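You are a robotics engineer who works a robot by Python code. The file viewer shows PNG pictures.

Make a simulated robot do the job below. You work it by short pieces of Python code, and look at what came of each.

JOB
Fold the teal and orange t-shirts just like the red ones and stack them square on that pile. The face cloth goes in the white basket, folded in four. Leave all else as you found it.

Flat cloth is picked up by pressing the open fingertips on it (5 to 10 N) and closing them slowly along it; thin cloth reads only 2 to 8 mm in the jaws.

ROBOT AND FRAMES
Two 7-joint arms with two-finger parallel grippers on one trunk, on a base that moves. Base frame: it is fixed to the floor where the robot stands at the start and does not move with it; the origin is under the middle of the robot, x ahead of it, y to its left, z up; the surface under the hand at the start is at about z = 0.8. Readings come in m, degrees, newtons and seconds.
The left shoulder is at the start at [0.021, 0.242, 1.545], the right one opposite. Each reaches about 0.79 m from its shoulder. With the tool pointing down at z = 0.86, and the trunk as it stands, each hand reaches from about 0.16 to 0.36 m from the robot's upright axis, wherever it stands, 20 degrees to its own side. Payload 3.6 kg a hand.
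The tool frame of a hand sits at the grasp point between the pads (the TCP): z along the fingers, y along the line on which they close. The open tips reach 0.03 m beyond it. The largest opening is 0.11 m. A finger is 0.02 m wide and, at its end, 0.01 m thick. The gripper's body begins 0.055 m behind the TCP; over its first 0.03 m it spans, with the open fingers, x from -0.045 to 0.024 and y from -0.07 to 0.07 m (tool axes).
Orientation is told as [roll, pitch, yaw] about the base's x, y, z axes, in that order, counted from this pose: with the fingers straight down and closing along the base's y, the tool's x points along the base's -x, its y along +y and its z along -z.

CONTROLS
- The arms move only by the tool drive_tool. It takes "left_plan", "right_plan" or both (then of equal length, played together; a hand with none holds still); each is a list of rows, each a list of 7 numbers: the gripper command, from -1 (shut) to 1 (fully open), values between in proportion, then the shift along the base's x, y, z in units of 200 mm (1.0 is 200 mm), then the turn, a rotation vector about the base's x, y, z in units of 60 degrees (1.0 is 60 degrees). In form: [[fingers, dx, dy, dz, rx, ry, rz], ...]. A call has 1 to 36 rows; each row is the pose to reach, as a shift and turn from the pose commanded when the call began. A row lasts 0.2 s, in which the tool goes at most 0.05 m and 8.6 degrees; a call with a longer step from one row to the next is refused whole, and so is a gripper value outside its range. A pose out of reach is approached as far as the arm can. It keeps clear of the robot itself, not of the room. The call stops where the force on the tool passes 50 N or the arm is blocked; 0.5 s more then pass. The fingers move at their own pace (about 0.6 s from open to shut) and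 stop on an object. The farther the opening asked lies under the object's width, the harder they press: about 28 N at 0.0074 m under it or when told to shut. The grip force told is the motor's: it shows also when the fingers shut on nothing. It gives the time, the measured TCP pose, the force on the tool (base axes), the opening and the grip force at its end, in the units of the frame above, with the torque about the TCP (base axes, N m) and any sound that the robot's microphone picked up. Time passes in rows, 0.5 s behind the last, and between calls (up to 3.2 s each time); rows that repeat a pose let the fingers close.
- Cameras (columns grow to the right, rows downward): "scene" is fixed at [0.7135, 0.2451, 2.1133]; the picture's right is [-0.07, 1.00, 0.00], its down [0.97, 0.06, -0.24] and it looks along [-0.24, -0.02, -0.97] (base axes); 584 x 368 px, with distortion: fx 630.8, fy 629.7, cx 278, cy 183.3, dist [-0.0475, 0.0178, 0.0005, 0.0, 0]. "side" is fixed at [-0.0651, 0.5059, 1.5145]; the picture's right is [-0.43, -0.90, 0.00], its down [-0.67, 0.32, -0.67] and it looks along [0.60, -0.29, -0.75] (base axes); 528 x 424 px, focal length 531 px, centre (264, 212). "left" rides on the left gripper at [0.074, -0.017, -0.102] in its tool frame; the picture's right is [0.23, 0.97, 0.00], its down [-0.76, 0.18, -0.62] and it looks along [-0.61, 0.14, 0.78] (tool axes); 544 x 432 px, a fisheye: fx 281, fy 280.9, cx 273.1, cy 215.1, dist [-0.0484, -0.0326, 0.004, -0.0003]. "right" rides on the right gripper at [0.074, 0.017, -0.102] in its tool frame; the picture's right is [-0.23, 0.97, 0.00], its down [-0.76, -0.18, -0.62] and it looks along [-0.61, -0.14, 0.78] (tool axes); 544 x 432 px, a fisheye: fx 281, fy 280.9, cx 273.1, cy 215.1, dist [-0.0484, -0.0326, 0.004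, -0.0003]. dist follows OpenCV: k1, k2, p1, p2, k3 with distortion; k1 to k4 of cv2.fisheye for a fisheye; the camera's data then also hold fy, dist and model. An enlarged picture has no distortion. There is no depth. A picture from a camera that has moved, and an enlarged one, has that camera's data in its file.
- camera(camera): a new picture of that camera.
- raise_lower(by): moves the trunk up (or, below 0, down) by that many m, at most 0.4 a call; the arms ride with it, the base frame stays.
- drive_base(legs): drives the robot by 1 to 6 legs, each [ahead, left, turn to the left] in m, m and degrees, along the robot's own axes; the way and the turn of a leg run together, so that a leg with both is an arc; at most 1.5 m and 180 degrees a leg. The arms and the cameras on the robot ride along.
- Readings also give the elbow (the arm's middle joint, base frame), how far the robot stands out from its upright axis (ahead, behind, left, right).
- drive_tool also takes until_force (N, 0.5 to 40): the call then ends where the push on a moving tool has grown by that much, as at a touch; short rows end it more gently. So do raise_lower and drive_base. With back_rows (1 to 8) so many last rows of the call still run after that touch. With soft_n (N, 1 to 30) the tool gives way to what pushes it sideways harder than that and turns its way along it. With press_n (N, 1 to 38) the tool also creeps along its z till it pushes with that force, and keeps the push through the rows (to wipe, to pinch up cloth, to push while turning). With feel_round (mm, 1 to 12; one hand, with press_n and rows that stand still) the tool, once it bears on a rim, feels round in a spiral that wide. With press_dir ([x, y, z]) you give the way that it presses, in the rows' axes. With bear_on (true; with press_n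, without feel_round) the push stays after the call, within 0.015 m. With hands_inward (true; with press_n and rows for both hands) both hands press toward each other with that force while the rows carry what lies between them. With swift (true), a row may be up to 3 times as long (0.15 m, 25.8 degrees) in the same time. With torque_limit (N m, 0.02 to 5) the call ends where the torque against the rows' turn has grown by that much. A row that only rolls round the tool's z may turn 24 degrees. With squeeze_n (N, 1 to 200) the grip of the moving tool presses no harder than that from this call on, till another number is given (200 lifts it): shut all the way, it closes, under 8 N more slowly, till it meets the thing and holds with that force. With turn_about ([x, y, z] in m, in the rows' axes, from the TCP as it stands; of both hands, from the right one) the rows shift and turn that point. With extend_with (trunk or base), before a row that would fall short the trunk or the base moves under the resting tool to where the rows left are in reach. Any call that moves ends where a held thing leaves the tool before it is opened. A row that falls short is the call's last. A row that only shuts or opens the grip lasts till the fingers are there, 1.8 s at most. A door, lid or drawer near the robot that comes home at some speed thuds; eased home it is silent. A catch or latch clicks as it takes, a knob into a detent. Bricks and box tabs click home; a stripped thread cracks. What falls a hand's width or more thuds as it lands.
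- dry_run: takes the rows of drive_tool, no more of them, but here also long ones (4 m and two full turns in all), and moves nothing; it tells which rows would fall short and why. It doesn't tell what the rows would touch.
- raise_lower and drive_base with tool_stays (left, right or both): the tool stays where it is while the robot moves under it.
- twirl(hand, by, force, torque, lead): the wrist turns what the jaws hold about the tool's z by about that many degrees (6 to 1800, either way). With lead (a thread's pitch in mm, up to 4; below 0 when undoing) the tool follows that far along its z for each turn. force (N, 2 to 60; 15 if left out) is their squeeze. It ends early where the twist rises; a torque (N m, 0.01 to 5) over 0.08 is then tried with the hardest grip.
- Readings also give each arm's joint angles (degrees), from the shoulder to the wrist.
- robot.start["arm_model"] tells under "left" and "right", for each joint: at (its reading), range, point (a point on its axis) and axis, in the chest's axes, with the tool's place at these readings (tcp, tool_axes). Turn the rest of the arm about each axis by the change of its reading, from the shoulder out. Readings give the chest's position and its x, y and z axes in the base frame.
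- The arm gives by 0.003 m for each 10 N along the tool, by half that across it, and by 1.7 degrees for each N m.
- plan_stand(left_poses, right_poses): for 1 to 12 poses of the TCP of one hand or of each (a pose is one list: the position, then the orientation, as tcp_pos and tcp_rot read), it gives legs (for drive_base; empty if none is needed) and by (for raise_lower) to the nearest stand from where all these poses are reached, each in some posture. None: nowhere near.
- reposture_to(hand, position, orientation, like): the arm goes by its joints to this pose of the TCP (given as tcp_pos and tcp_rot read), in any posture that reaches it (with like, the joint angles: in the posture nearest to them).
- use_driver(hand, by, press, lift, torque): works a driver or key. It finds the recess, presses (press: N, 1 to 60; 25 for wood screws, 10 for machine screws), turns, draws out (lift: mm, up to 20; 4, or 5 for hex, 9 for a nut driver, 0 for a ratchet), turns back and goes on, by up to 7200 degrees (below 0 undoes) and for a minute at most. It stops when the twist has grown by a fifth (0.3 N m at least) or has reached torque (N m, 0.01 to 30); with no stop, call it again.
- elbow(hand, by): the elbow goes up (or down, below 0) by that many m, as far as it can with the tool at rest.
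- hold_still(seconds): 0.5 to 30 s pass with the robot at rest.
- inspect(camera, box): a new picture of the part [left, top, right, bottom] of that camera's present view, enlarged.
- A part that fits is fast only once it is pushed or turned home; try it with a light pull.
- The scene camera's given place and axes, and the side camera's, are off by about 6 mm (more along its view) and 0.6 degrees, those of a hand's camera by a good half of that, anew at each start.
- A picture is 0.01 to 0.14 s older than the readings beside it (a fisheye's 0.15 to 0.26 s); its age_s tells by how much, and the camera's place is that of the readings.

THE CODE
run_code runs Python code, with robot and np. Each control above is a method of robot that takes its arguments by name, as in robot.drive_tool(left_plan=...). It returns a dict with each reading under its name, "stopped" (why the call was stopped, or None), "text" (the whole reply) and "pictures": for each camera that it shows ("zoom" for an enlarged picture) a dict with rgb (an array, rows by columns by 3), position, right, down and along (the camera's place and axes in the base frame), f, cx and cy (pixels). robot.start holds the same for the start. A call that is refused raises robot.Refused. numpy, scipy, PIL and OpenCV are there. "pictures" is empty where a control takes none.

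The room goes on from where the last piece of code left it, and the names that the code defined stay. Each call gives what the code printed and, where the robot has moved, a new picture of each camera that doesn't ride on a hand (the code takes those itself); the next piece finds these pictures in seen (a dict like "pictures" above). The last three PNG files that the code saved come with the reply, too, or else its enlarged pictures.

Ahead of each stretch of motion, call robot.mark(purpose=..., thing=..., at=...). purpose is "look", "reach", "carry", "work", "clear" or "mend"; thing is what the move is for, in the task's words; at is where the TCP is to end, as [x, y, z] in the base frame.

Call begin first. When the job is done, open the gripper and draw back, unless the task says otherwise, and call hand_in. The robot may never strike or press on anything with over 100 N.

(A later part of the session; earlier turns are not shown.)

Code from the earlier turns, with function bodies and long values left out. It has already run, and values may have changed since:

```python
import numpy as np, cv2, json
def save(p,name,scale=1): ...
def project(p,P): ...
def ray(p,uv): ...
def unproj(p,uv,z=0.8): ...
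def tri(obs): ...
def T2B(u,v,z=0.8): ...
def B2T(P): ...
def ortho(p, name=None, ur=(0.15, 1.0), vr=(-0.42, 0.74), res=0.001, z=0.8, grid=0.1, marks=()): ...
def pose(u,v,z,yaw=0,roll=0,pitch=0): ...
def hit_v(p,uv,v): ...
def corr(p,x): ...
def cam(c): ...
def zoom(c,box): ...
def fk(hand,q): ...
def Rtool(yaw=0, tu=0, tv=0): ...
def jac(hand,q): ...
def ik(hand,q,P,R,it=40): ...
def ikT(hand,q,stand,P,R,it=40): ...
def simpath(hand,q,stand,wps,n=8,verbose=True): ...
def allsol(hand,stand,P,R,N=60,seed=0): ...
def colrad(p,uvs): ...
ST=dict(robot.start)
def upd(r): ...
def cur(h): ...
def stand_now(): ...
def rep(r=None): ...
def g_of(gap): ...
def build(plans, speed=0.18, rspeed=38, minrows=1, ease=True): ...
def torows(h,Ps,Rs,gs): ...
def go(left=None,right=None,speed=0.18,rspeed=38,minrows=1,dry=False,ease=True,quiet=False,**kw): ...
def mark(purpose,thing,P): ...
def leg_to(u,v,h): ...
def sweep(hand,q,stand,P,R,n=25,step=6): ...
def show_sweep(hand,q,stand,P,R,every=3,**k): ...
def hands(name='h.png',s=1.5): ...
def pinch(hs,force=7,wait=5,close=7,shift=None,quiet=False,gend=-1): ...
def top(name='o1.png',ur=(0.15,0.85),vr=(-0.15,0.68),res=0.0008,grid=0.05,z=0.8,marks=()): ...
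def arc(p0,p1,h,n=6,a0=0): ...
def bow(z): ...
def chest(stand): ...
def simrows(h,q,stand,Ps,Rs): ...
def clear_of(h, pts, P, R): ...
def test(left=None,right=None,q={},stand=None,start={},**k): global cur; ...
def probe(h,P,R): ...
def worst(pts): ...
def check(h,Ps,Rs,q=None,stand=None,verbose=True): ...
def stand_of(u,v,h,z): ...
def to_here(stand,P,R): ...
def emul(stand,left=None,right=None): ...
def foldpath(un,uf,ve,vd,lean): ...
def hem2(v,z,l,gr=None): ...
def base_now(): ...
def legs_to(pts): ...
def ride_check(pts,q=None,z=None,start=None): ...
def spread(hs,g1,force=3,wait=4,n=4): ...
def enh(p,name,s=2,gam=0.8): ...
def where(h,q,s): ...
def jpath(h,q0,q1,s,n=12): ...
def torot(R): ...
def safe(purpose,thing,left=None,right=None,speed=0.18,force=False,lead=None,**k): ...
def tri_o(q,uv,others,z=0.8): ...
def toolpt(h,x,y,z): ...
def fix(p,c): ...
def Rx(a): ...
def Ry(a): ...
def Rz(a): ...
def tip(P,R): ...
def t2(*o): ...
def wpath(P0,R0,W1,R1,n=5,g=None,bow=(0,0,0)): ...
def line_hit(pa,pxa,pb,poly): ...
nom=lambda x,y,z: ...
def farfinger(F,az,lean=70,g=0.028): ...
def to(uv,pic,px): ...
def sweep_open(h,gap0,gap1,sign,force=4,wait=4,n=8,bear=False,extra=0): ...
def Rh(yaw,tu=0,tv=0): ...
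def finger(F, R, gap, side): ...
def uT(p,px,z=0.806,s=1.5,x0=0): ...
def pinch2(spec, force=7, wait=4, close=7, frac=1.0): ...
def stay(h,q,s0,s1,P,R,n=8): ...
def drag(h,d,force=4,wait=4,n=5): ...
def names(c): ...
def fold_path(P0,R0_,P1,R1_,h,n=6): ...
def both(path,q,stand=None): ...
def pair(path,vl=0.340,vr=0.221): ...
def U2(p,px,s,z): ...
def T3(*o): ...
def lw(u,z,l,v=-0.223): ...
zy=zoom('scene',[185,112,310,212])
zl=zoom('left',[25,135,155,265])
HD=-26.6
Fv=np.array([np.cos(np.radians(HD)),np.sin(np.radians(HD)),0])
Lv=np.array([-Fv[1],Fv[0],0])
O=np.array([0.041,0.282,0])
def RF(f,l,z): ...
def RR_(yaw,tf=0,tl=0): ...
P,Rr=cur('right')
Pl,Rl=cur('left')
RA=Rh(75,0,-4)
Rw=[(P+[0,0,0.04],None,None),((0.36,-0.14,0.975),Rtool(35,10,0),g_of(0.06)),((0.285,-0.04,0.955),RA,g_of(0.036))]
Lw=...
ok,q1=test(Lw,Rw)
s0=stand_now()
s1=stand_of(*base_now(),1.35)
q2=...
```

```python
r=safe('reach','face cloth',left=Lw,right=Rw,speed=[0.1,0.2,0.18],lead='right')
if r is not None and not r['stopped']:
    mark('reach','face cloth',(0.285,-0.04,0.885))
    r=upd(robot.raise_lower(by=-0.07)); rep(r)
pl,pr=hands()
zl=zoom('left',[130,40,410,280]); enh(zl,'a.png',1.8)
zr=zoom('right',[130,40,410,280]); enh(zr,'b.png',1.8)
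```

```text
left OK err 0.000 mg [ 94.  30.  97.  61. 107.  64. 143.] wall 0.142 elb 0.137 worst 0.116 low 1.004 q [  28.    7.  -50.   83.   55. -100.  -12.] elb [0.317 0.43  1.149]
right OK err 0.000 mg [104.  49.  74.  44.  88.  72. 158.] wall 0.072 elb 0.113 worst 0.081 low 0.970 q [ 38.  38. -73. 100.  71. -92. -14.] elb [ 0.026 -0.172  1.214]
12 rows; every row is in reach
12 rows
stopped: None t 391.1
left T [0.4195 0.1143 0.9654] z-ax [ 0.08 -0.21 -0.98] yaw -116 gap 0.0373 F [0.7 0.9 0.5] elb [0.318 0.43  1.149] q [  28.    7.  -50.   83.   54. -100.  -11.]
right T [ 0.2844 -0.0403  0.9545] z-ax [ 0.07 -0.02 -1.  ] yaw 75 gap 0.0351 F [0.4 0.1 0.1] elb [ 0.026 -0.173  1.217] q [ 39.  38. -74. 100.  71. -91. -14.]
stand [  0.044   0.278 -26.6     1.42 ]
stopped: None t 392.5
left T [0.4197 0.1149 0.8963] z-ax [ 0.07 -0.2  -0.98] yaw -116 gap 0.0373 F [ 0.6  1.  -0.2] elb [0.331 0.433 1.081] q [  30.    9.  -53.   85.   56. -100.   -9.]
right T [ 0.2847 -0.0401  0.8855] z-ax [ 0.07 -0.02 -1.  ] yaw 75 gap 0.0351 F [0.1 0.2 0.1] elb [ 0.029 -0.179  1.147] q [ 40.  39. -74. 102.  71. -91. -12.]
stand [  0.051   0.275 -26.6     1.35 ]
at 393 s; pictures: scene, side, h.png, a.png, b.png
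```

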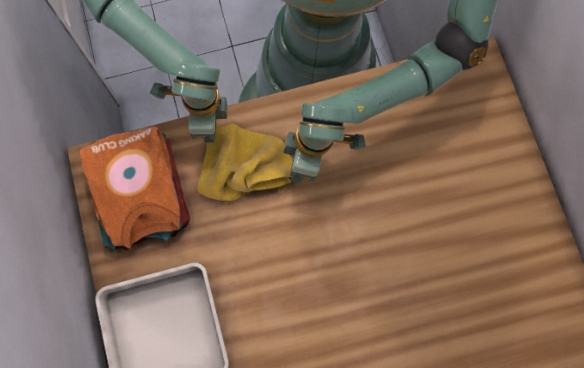

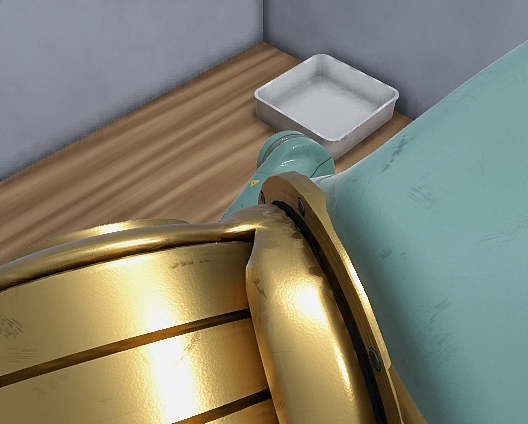

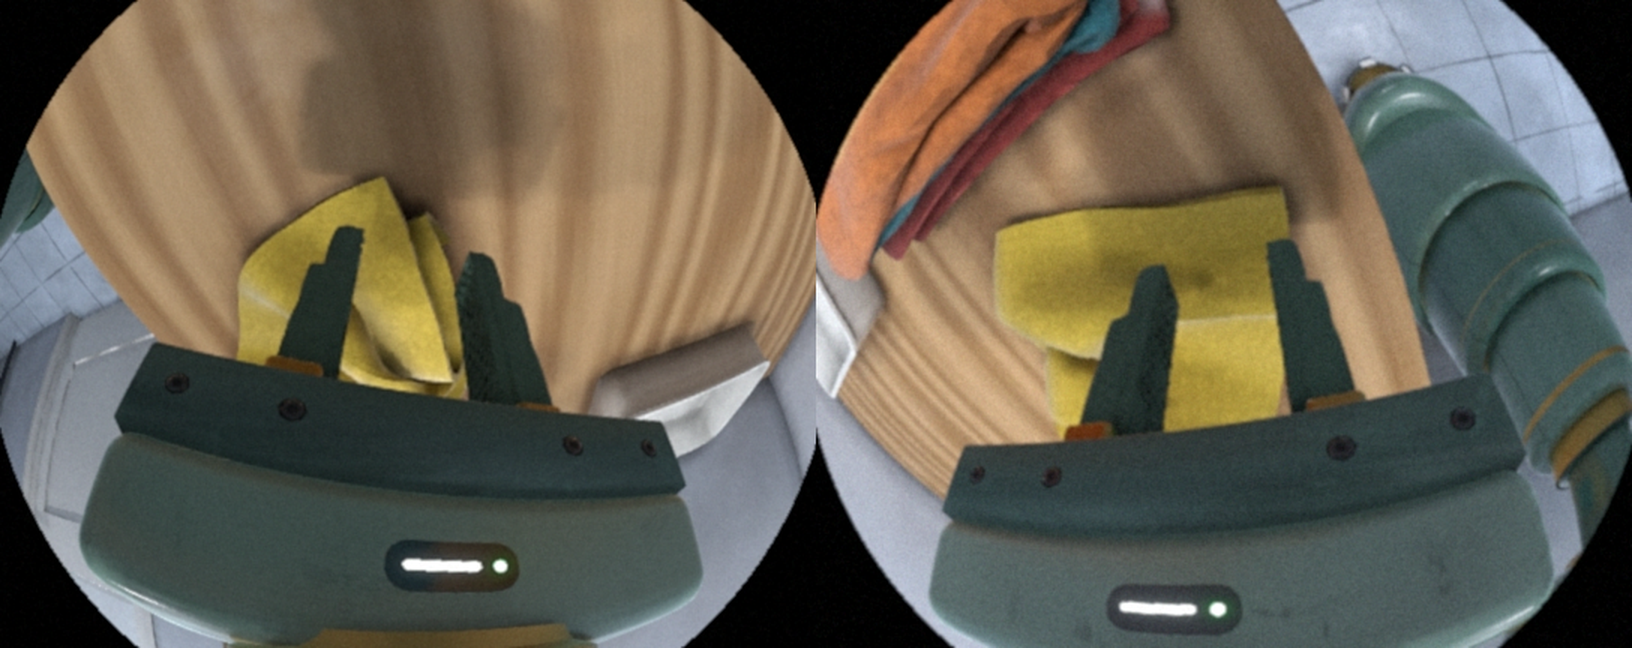

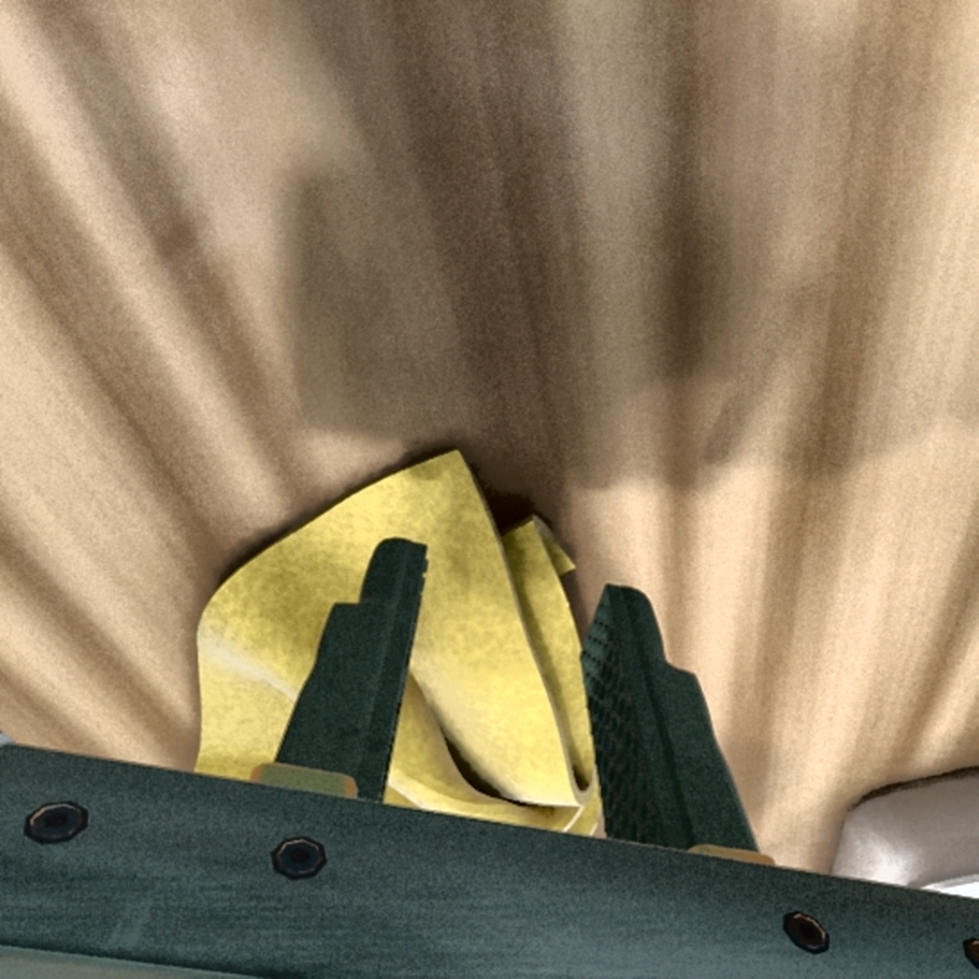

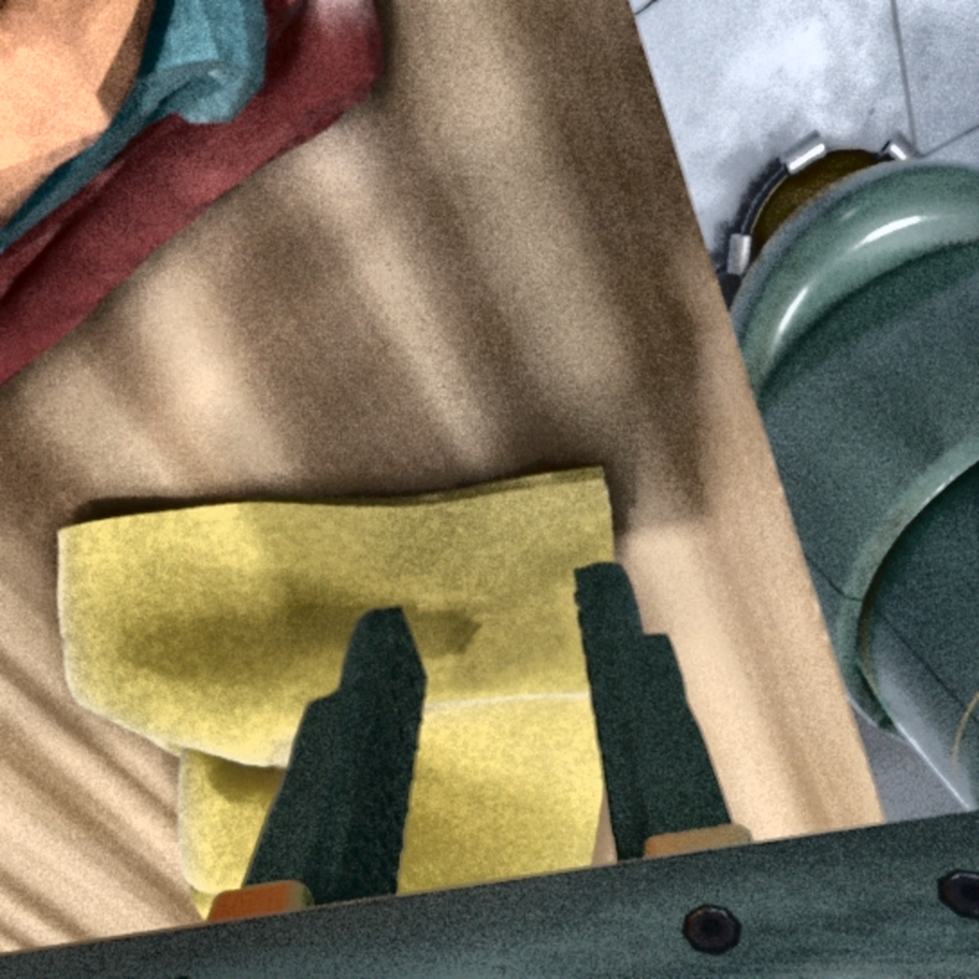

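```python
def U1(p,x,y,s,z): return np.round(B2T(unproj(p,(x/s,y/s),z)).ravel(),4)
for z in (0.804,0.81):
    print('B',U1(zl,459,450,1.8,z),'AB edge',U1(zl,380,480,1.8,z),U1(zl,290,532,1.8,z),'side',U1(zl,500,535,1.8,z+0.005),'low',U1(zl,532,516,1.8,z+0.005))
print('A',U1(zr,604,476,1.8,0.803),'AB',U1(zr,612,555,1.8,0.803),'side',U1(zr,420,505,1.8,0.803))
print('B tri',T3((zy,966,461,2),(zl,459,450,1.8)),'low',T3((zy,906,521,2),(zl,532,516,1.8)))
ortho(zl,'ol.png',ur=(0.32,0.48),vr=(0.03,0.16),res=0.00025,z=0.806,grid=0.01)
zp=zoom('right',[0,0,260,190]); enh(zp,'b.png',1.8)
```

```text
B [0.4167 0.109  0.804 ] AB edge [0.3932 0.1067 0.804 ] [0.3626 0.0986 0.804 ] side [0.4213 0.0823 0.809 ] low [0.4317 0.0859 0.809 ]
B [0.4172 0.1123 0.81  ] AB edge [0.3945 0.1102 0.81  ] [0.365  0.1023 0.81  ] side [0.4216 0.0867 0.815 ] low [0.4317 0.0901 0.815 ]
A [ 0.2601 -0.0411  0.803 ] AB [ 0.267  -0.0193  0.803 ] side [ 0.3075 -0.0559  0.803 ]
B tri (array([0.42 , 0.113, 0.81 ]), array([0.0029, 0.0029])) low (array([0.434, 0.091, 0.815]), array([0.0026, 0.0026]))
at 393 s; pictures: ol.png, b.png
```

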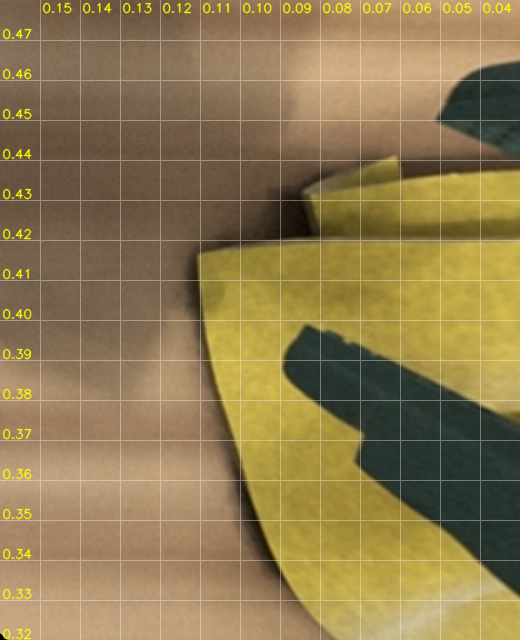

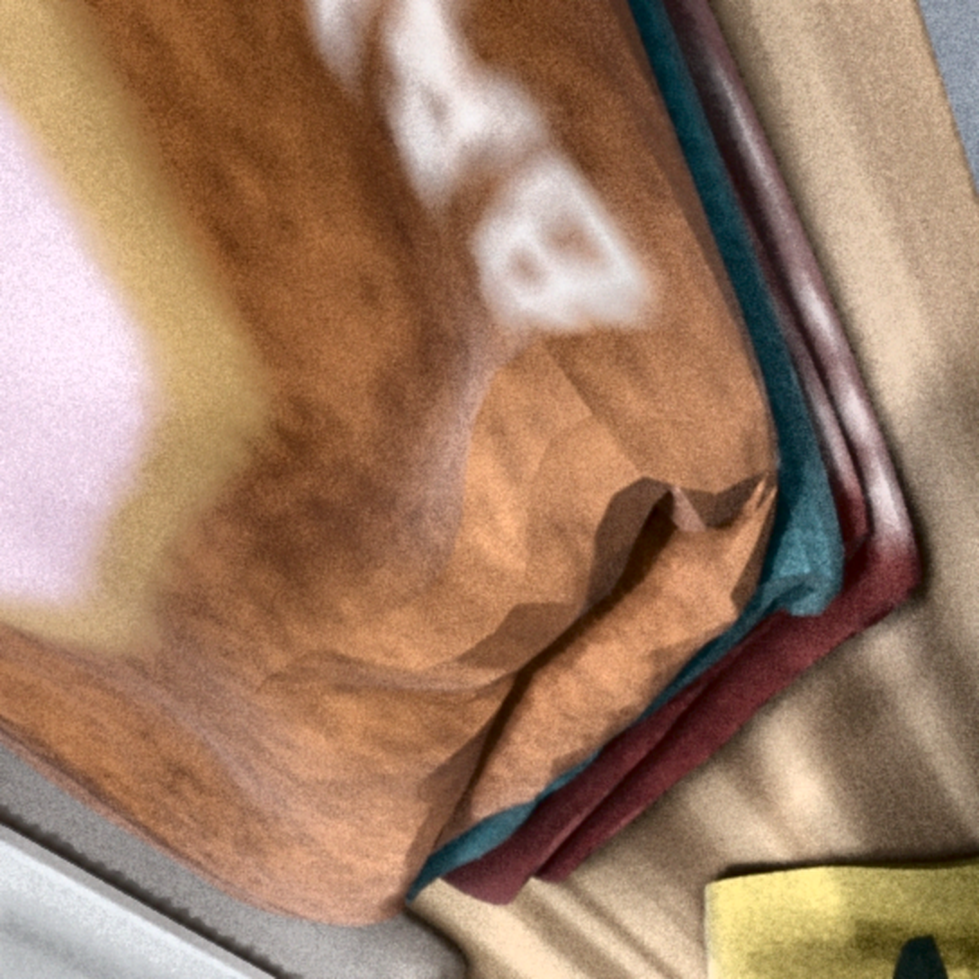

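```python
RB=Rh(-82,5,-3); RA=Rh(72.5,0,-3)
Lw=[(tip((0.404,0.099,0.835),RB)[0],RB,g_of(0.034)),(tip((0.4035,0.098,0.812),RB)[0],RB,None)]
Rw=[(tip((0.2774,-0.0329,0.832),RA)[0],RA,g_of(0.034)),(tip((0.2774,-0.0329,0.81),RA)[0],RA,None)]
r=safe('reach','face cloth',left=Lw,right=Rw,speed=[0.1,0.07])
a=zoom('left',[170,70,380,250]); b=zoom('right',[170,70,380,250]); save(np.concatenate([a['rgb'],b['rgb']],1),'z.png',1.4)
```

```text
left OK err 0.000 mg [ 95.  21.  95.  60. 108.  59. 152.] wall 0.148 elb 0.143 worst 0.135 low 0.891 q [ 30.  -2. -47.  65.  52. -98.  17.] elb [0.303 0.382 1.081]
right OK err 0.000 mg [102.  59.  72.  42.  93.  72. 158.] wall 0.116 elb 0.111 worst 0.084 low 0.891 q [ 36.  36. -75.  95.  66. -86. -14.] elb [ 0.029 -0.162  1.129]
7 rows; every row is in reach
7 rows
stopped: None t 394.4
left T [0.4051 0.1001 0.841 ] z-ax [-0.04 -0.09 -0.99] yaw -82 gap 0.0343 F [0.3 0.6 0.6] elb [0.304 0.382 1.081] q [ 29.  -2. -47.  65.  52. -97.  16.]
right T [ 0.2757 -0.0325  0.8389] z-ax [ 0.05 -0.01 -1.  ] yaw 72 gap 0.0351 F [-0.2  0.1 -0.2] elb [ 0.028 -0.162  1.129] q [ 36.  36. -76.  94.  66. -86. -14.]
stand [  0.051   0.275 -26.6     1.35 ]
at 394 s; pictures: scene, side, z.png
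```

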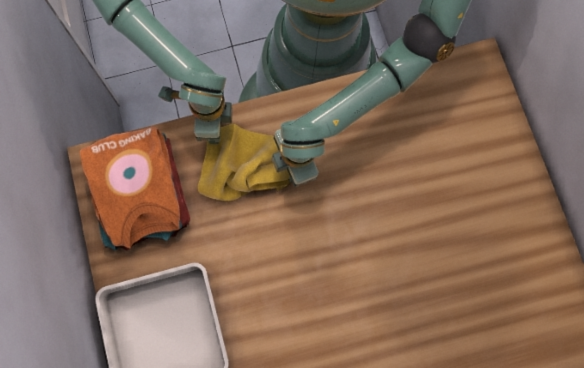

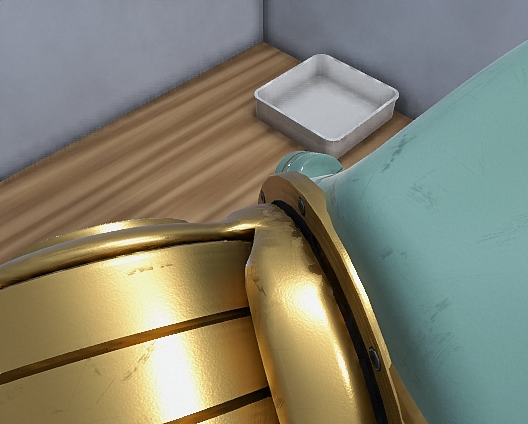

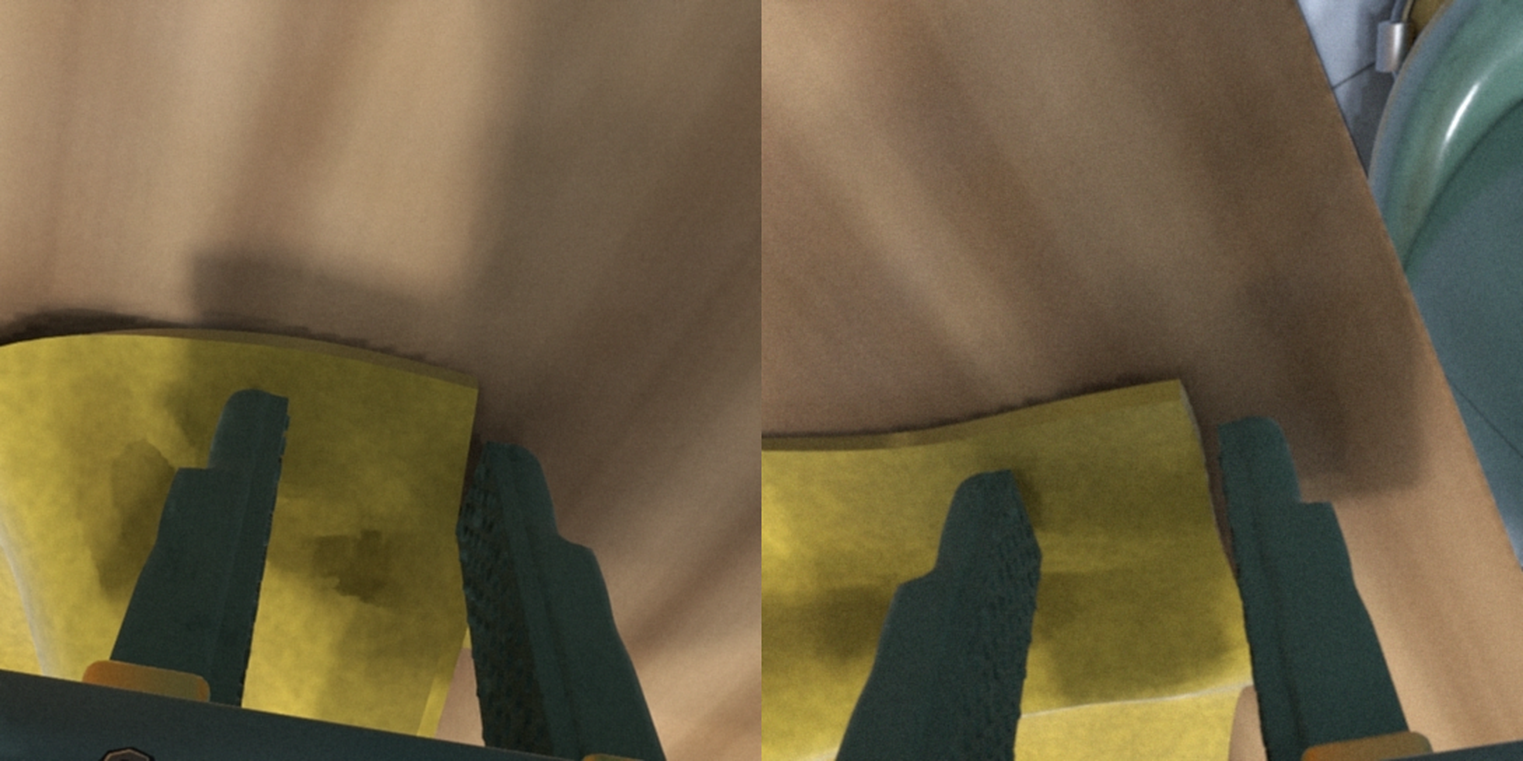

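```python
mark('reach','face cloth',(0.39,0.098,0.834))
pinch2({'left':-1,'right':-1},force=7,wait=5,close=6)
a=zoom('left',[170,70,380,250]); b=zoom('right',[170,70,380,250]); save(np.concatenate([a['rgb'],b['rgb']],1),'z.png',1.4)
```

```text
stopped: None t 401.7
left T [0.3906 0.098  0.8362] z-ax [-0.04 -0.1  -0.99] yaw -82 gap 0.0046 F [2.  0.6 7.4] elb [0.295 0.383 1.077] q [ 28.  -2. -48.  66.  50. -96.  17.]
right T [ 0.2899 -0.0362  0.8331] z-ax [ 0.05 -0.01 -1.  ] yaw 73 gap 0.0065 F [-1.4 -0.4  6.4] elb [ 0.039 -0.155  1.127] q [ 37.  33. -75.  90.  66. -84. -16.]
stand [  0.051   0.275 -26.6     1.35 ]
{'left': 28.0, 'right': 5.0}
at 402 s; pictures: scene, side, z.png
```

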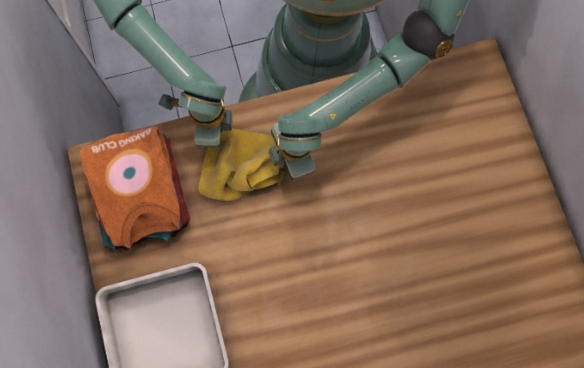

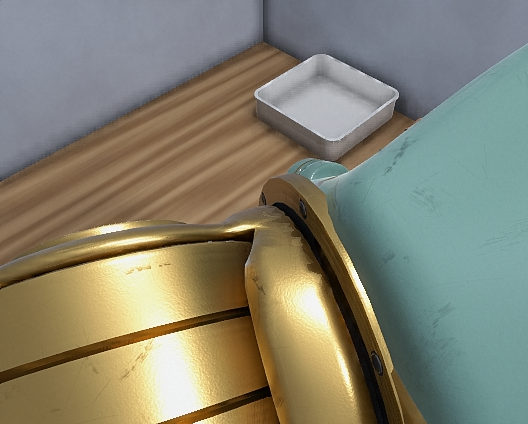

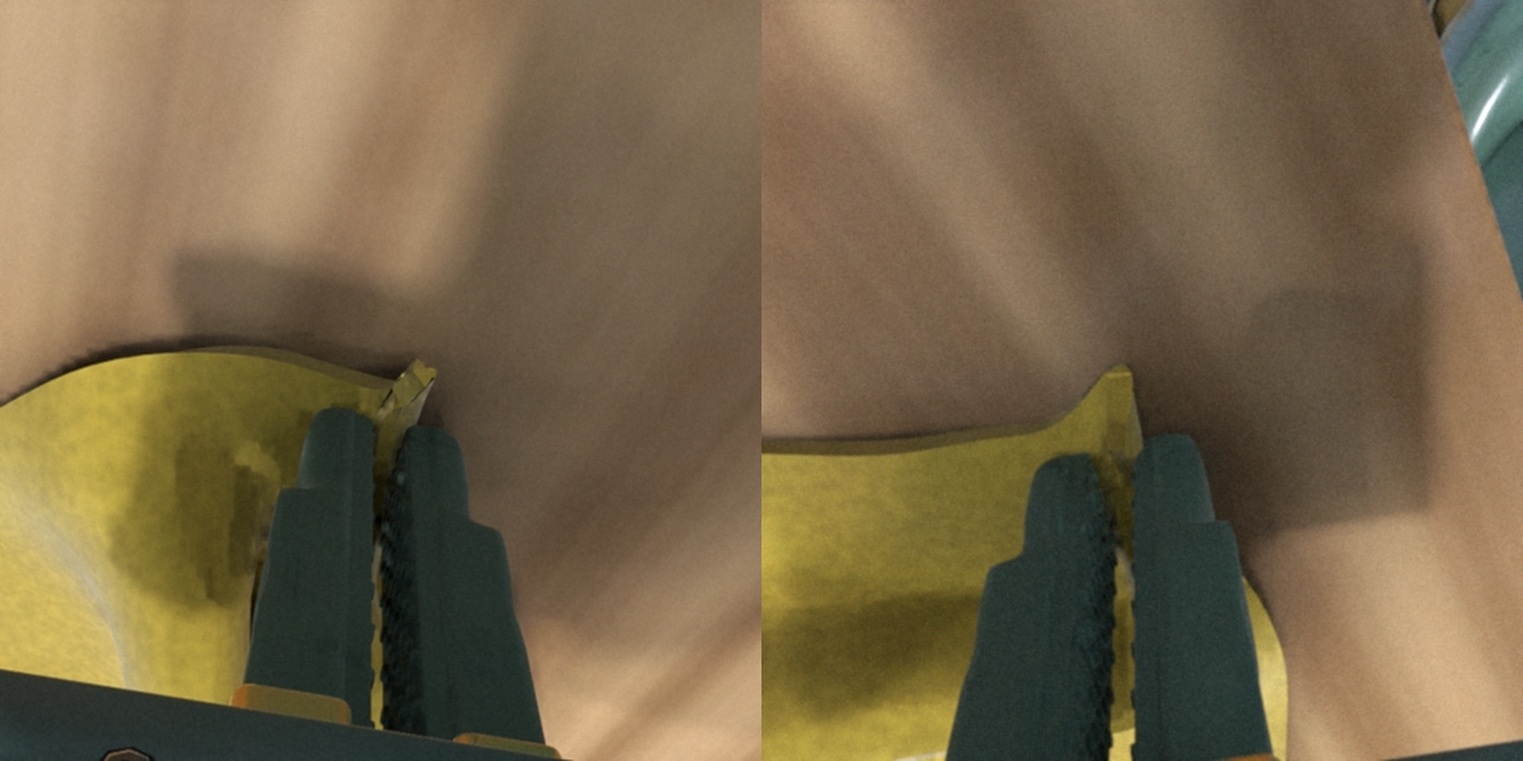

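```python
Lw=[((0.395,0.104,0.88),RB,None),((0.44,0.135,0.96),Rh(-58,7,-3),None),(RF(0.46,0.105,1.045),RR_(-5,10,-5),None)]
Rw=[((0.293,-0.036,0.88),RA,None),((0.345,-0.03,0.96),Rh(68,0,-6),None),(RF(0.46,-0.095,1.045),RR_(90,10,0),None)]
r=safe('work','face cloth',left=Lw,right=Rw,speed=0.13)
if r is not None and not r['stopped']:
    mark('work','face cloth',RF(0.46,0.105,1.115))
    r=upd(robot.raise_lower(by=0.07)); rep(r)
hands()
zs=zoom('scene',[170,60,430,260]); enh(zs,'a.png',2)
```

```text
left OK err 0.000 mg [ 91.  16. 100.  44.  95.   9.  93.] wall 0.173 elb 0.168 worst 0.081 low 0.899 q [  28.   -7.  -15.  100.   69. -155.   79.] elb [0.297 0.37  1.083]
right OK err 0.000 mg [104.  47.  72.  42.  72.  49. 157.] wall 0.119 elb 0.114 worst 0.087 low 0.899 q [  62.   24.  -71.   98.   92. -115.   14.] elb [ 0.144 -0.158  1.205]
10 rows; every row is in reach
10 rows
stopped: None t 404.2
left T [0.4995 0.1694 1.0427] z-ax [ 0.11 -0.16 -0.98] yaw -32 gap 0.0045 F [0.  0.3 0.4] elb [0.292 0.365 1.083] q [  27.   -8.  -14.  100.   68. -156.   78.]
right T [ 0.4101 -0.0097  1.0416] z-ax [ 0.15 -0.08 -0.99] yaw 63 gap 0.0059 F [-0.2 -0.  -0.1] elb [ 0.144 -0.159  1.206] q [  62.   24.  -72.   97.   92. -115.   14.]
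stand [  0.051   0.274 -26.6     1.35 ]
stopped: None t 405.7
left T [0.4993 0.1707 1.1115] z-ax [ 0.11 -0.15 -0.98] yaw -32 gap 0.0045 F [ 0.2  0.8 -0.3] elb [0.296 0.374 1.156] q [  27.   -6.  -15.   98.   68. -153.   78.]
right T [ 0.4105 -0.0092  1.1112] z-ax [ 0.15 -0.08 -0.99] yaw 63 gap 0.0059 F [ 0.3  0.1 -0.2] elb [ 0.149 -0.166  1.313] q [  69.   25.  -83.   95.   93. -104.   12.]
stand [  0.045   0.278 -26.6     1.42 ]
at 407 s; pictures: scene, side, h.png, a.png
```

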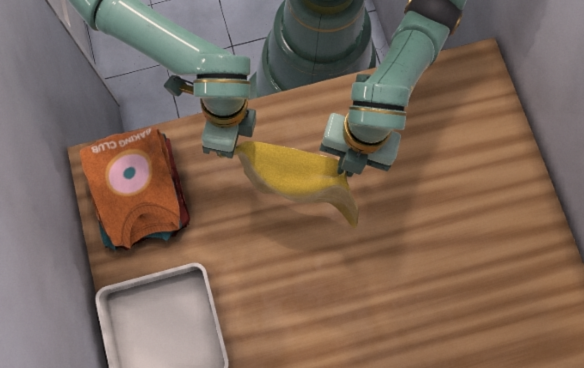

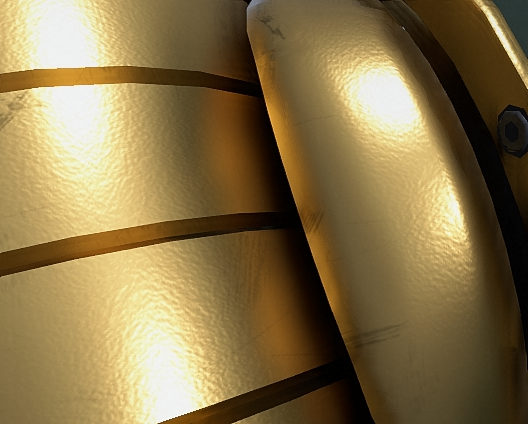

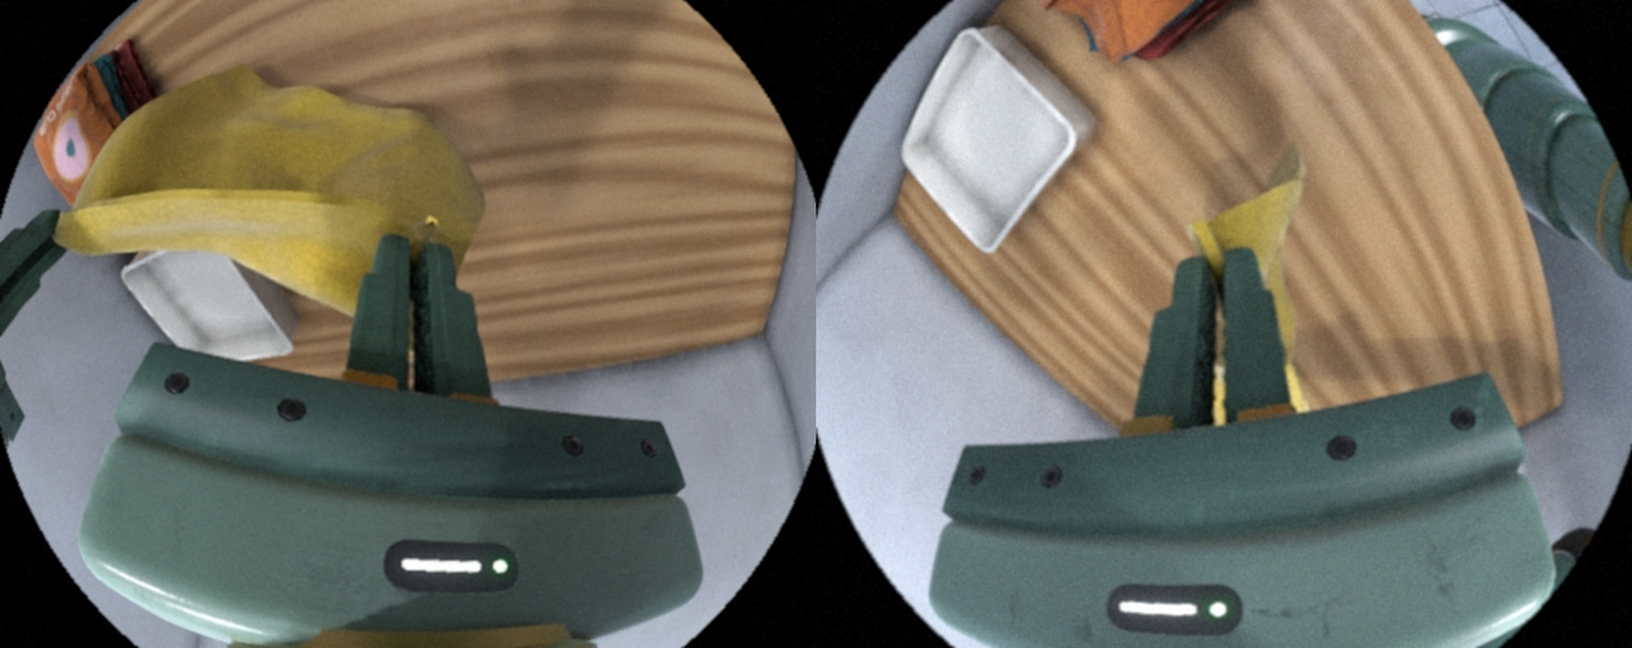

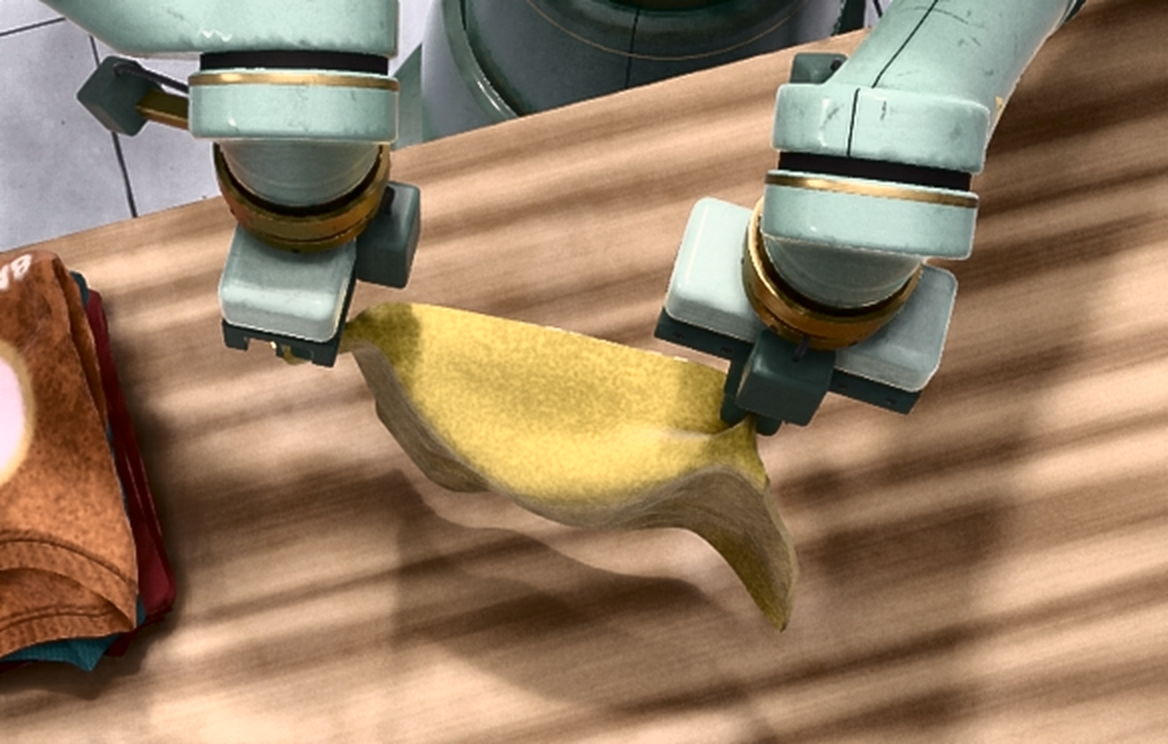

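```python
pl,pr=cam('left'),cam('right')
zl=zoom('left',[20,20,350,240]); enh(zl,'b.png',2)
print('D',T3((pl,245,68,1.5),(pr,1297-816,148,1.5)))
print('C',T3((pl,485,205,1.5),(zs,782,630,2)))
print(zl['rgb'].shape)
```

```text
D (array([0.41 , 0.014, 0.856]), array([0.0043, 0.0043]))
C (array([0.585, 0.178, 0.915]), array([0.0024, 0.0024]))
(544, 544, 3)
at 407 s; pictures: b.png
```

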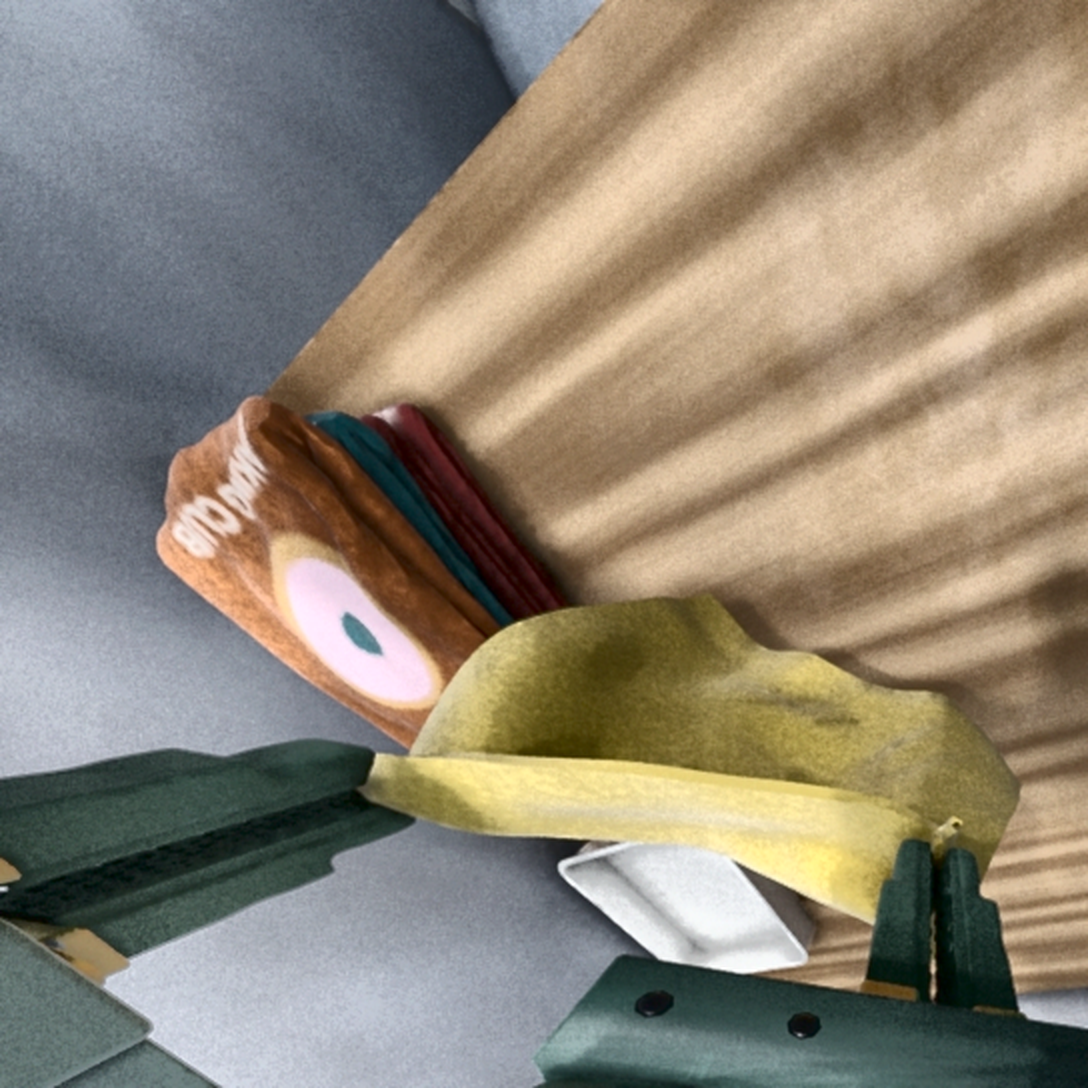

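```python
q0={h:np.array(ST[h+'_joint angles']) for h in('left','right')}
for st in [(0.05,0.135,0)]:
    ride_check([st]); s=stand_of(*st,1.42)
    for h in q0: 
        P,R,pp=where(h,q0[h],s); print(h,P.round(3),R[:,2].round(2),pp[3].round(3))
    vl,vr=0.225,0.018
    def fc(path):
        return [(*tip((u-0.005,vl,z),Rtool(-8,l,-6)),None) for u,z,l in path],[(*tip((u,vr,z),Rtool(90,l,0)),None) for u,z,l in path]
    ok,qa=test(*fc([(0.525,1.05,15),(0.51,1.015,18),(0.45,0.985,22),(0.385,0.945,25),(0.355,0.925,25)]),q=q0,stand=s)
    ok,qb=test(*fc([(0.40,0.92,18),(0.445,0.885,10),(0.47,0.835,3)]),q=qa,stand=s)
    s2=stand_of(*st,1.36)
```

```text
ride wall clearance {'left': 0.2, 'right': 0.08}
left [0.511 0.243 1.111] [ 0.17 -0.09 -0.98] [0.239 0.334 1.155]
right [0.513 0.043 1.11 ] [ 0.17 -0.   -0.99] [ 0.351 -0.215  1.312]
left OK err 0.000 mg [ 60.  21. 103.  28. 101.  23.  99.] wall 0.116 elb 0.111 worst 0.042 low 0.988 q [ -6.  19. -44. 115.  20. -90.  68.] elb [0.06  0.459 1.118]
right OK err 0.000 mg [103.  51.  50.  29.  76.  63. 139.] wall 0.035 elb 0.030 worst 0.029 low 0.972 q [ 40.  35. -97. 115.  38. -96.  33.] elb [ 0.244 -0.26   1.203]
left OK err 0.000 mg [ 64.  28. 105.  32. 118.  66. 106.] wall 0.126 elb 0.121 worst 0.046 low 0.911 q [ 23.   5. -38.  64.  46. -87.  48.] elb [0.213 0.385 1.138]
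right OK err 0.000 mg [109.  40.  51.  32.  91.  72. 143.] wall 0.038 elb 0.033 worst 0.032 low 0.916 q [ 49.  17. -92.  63.  73. -69. -14.] elb [ 0.302 -0.169  1.211]
at 407 s; pictures: none, as the robot has not moved
```

```python
st=(0.05,0.155,0); ride_check([st]); lg=legs_to([st]); print(lg)
mark('work','face cloth',(0.511,0.263,1.111))
r=upd(robot.drive_base(legs=lg)); rep(r); print(base_now())
zs=zoom('scene',[250,90,520,290]); enh(zs,'a.png',1.6)
zd=cam('side'); save(zd,'b.png',2)
hands()
```

```text
ride wall clearance {'left': 0.2, 'right': 0.099}
[[0.03860495410898521, -0.1222317129975775, 26.6]]
stopped: None t 408.7
left T [0.5079 0.2669 1.112 ] z-ax [ 0.17 -0.09 -0.98] yaw -5 gap 0.0044 F [-0.2  0.8  0.1] elb [0.235 0.356 1.156] q [  28.   -6.  -15.   98.   68. -153.   78.]
right T [0.5105 0.0666 1.1121] z-ax [ 0.17 -0.   -0.99] yaw 90 gap 0.0059 F [ 0.1  0.1 -0.2] elb [ 0.35  -0.192  1.313] q [  69.   26.  -83.   95.   93. -104.   12.]
stand [0.054 0.156 0.5   1.421]
(np.float64(0.04677308368407593), np.float64(0.15288106044465558), np.float64(0.5))
at 410 s; pictures: scene, side, a.png, b.png, h.png
```

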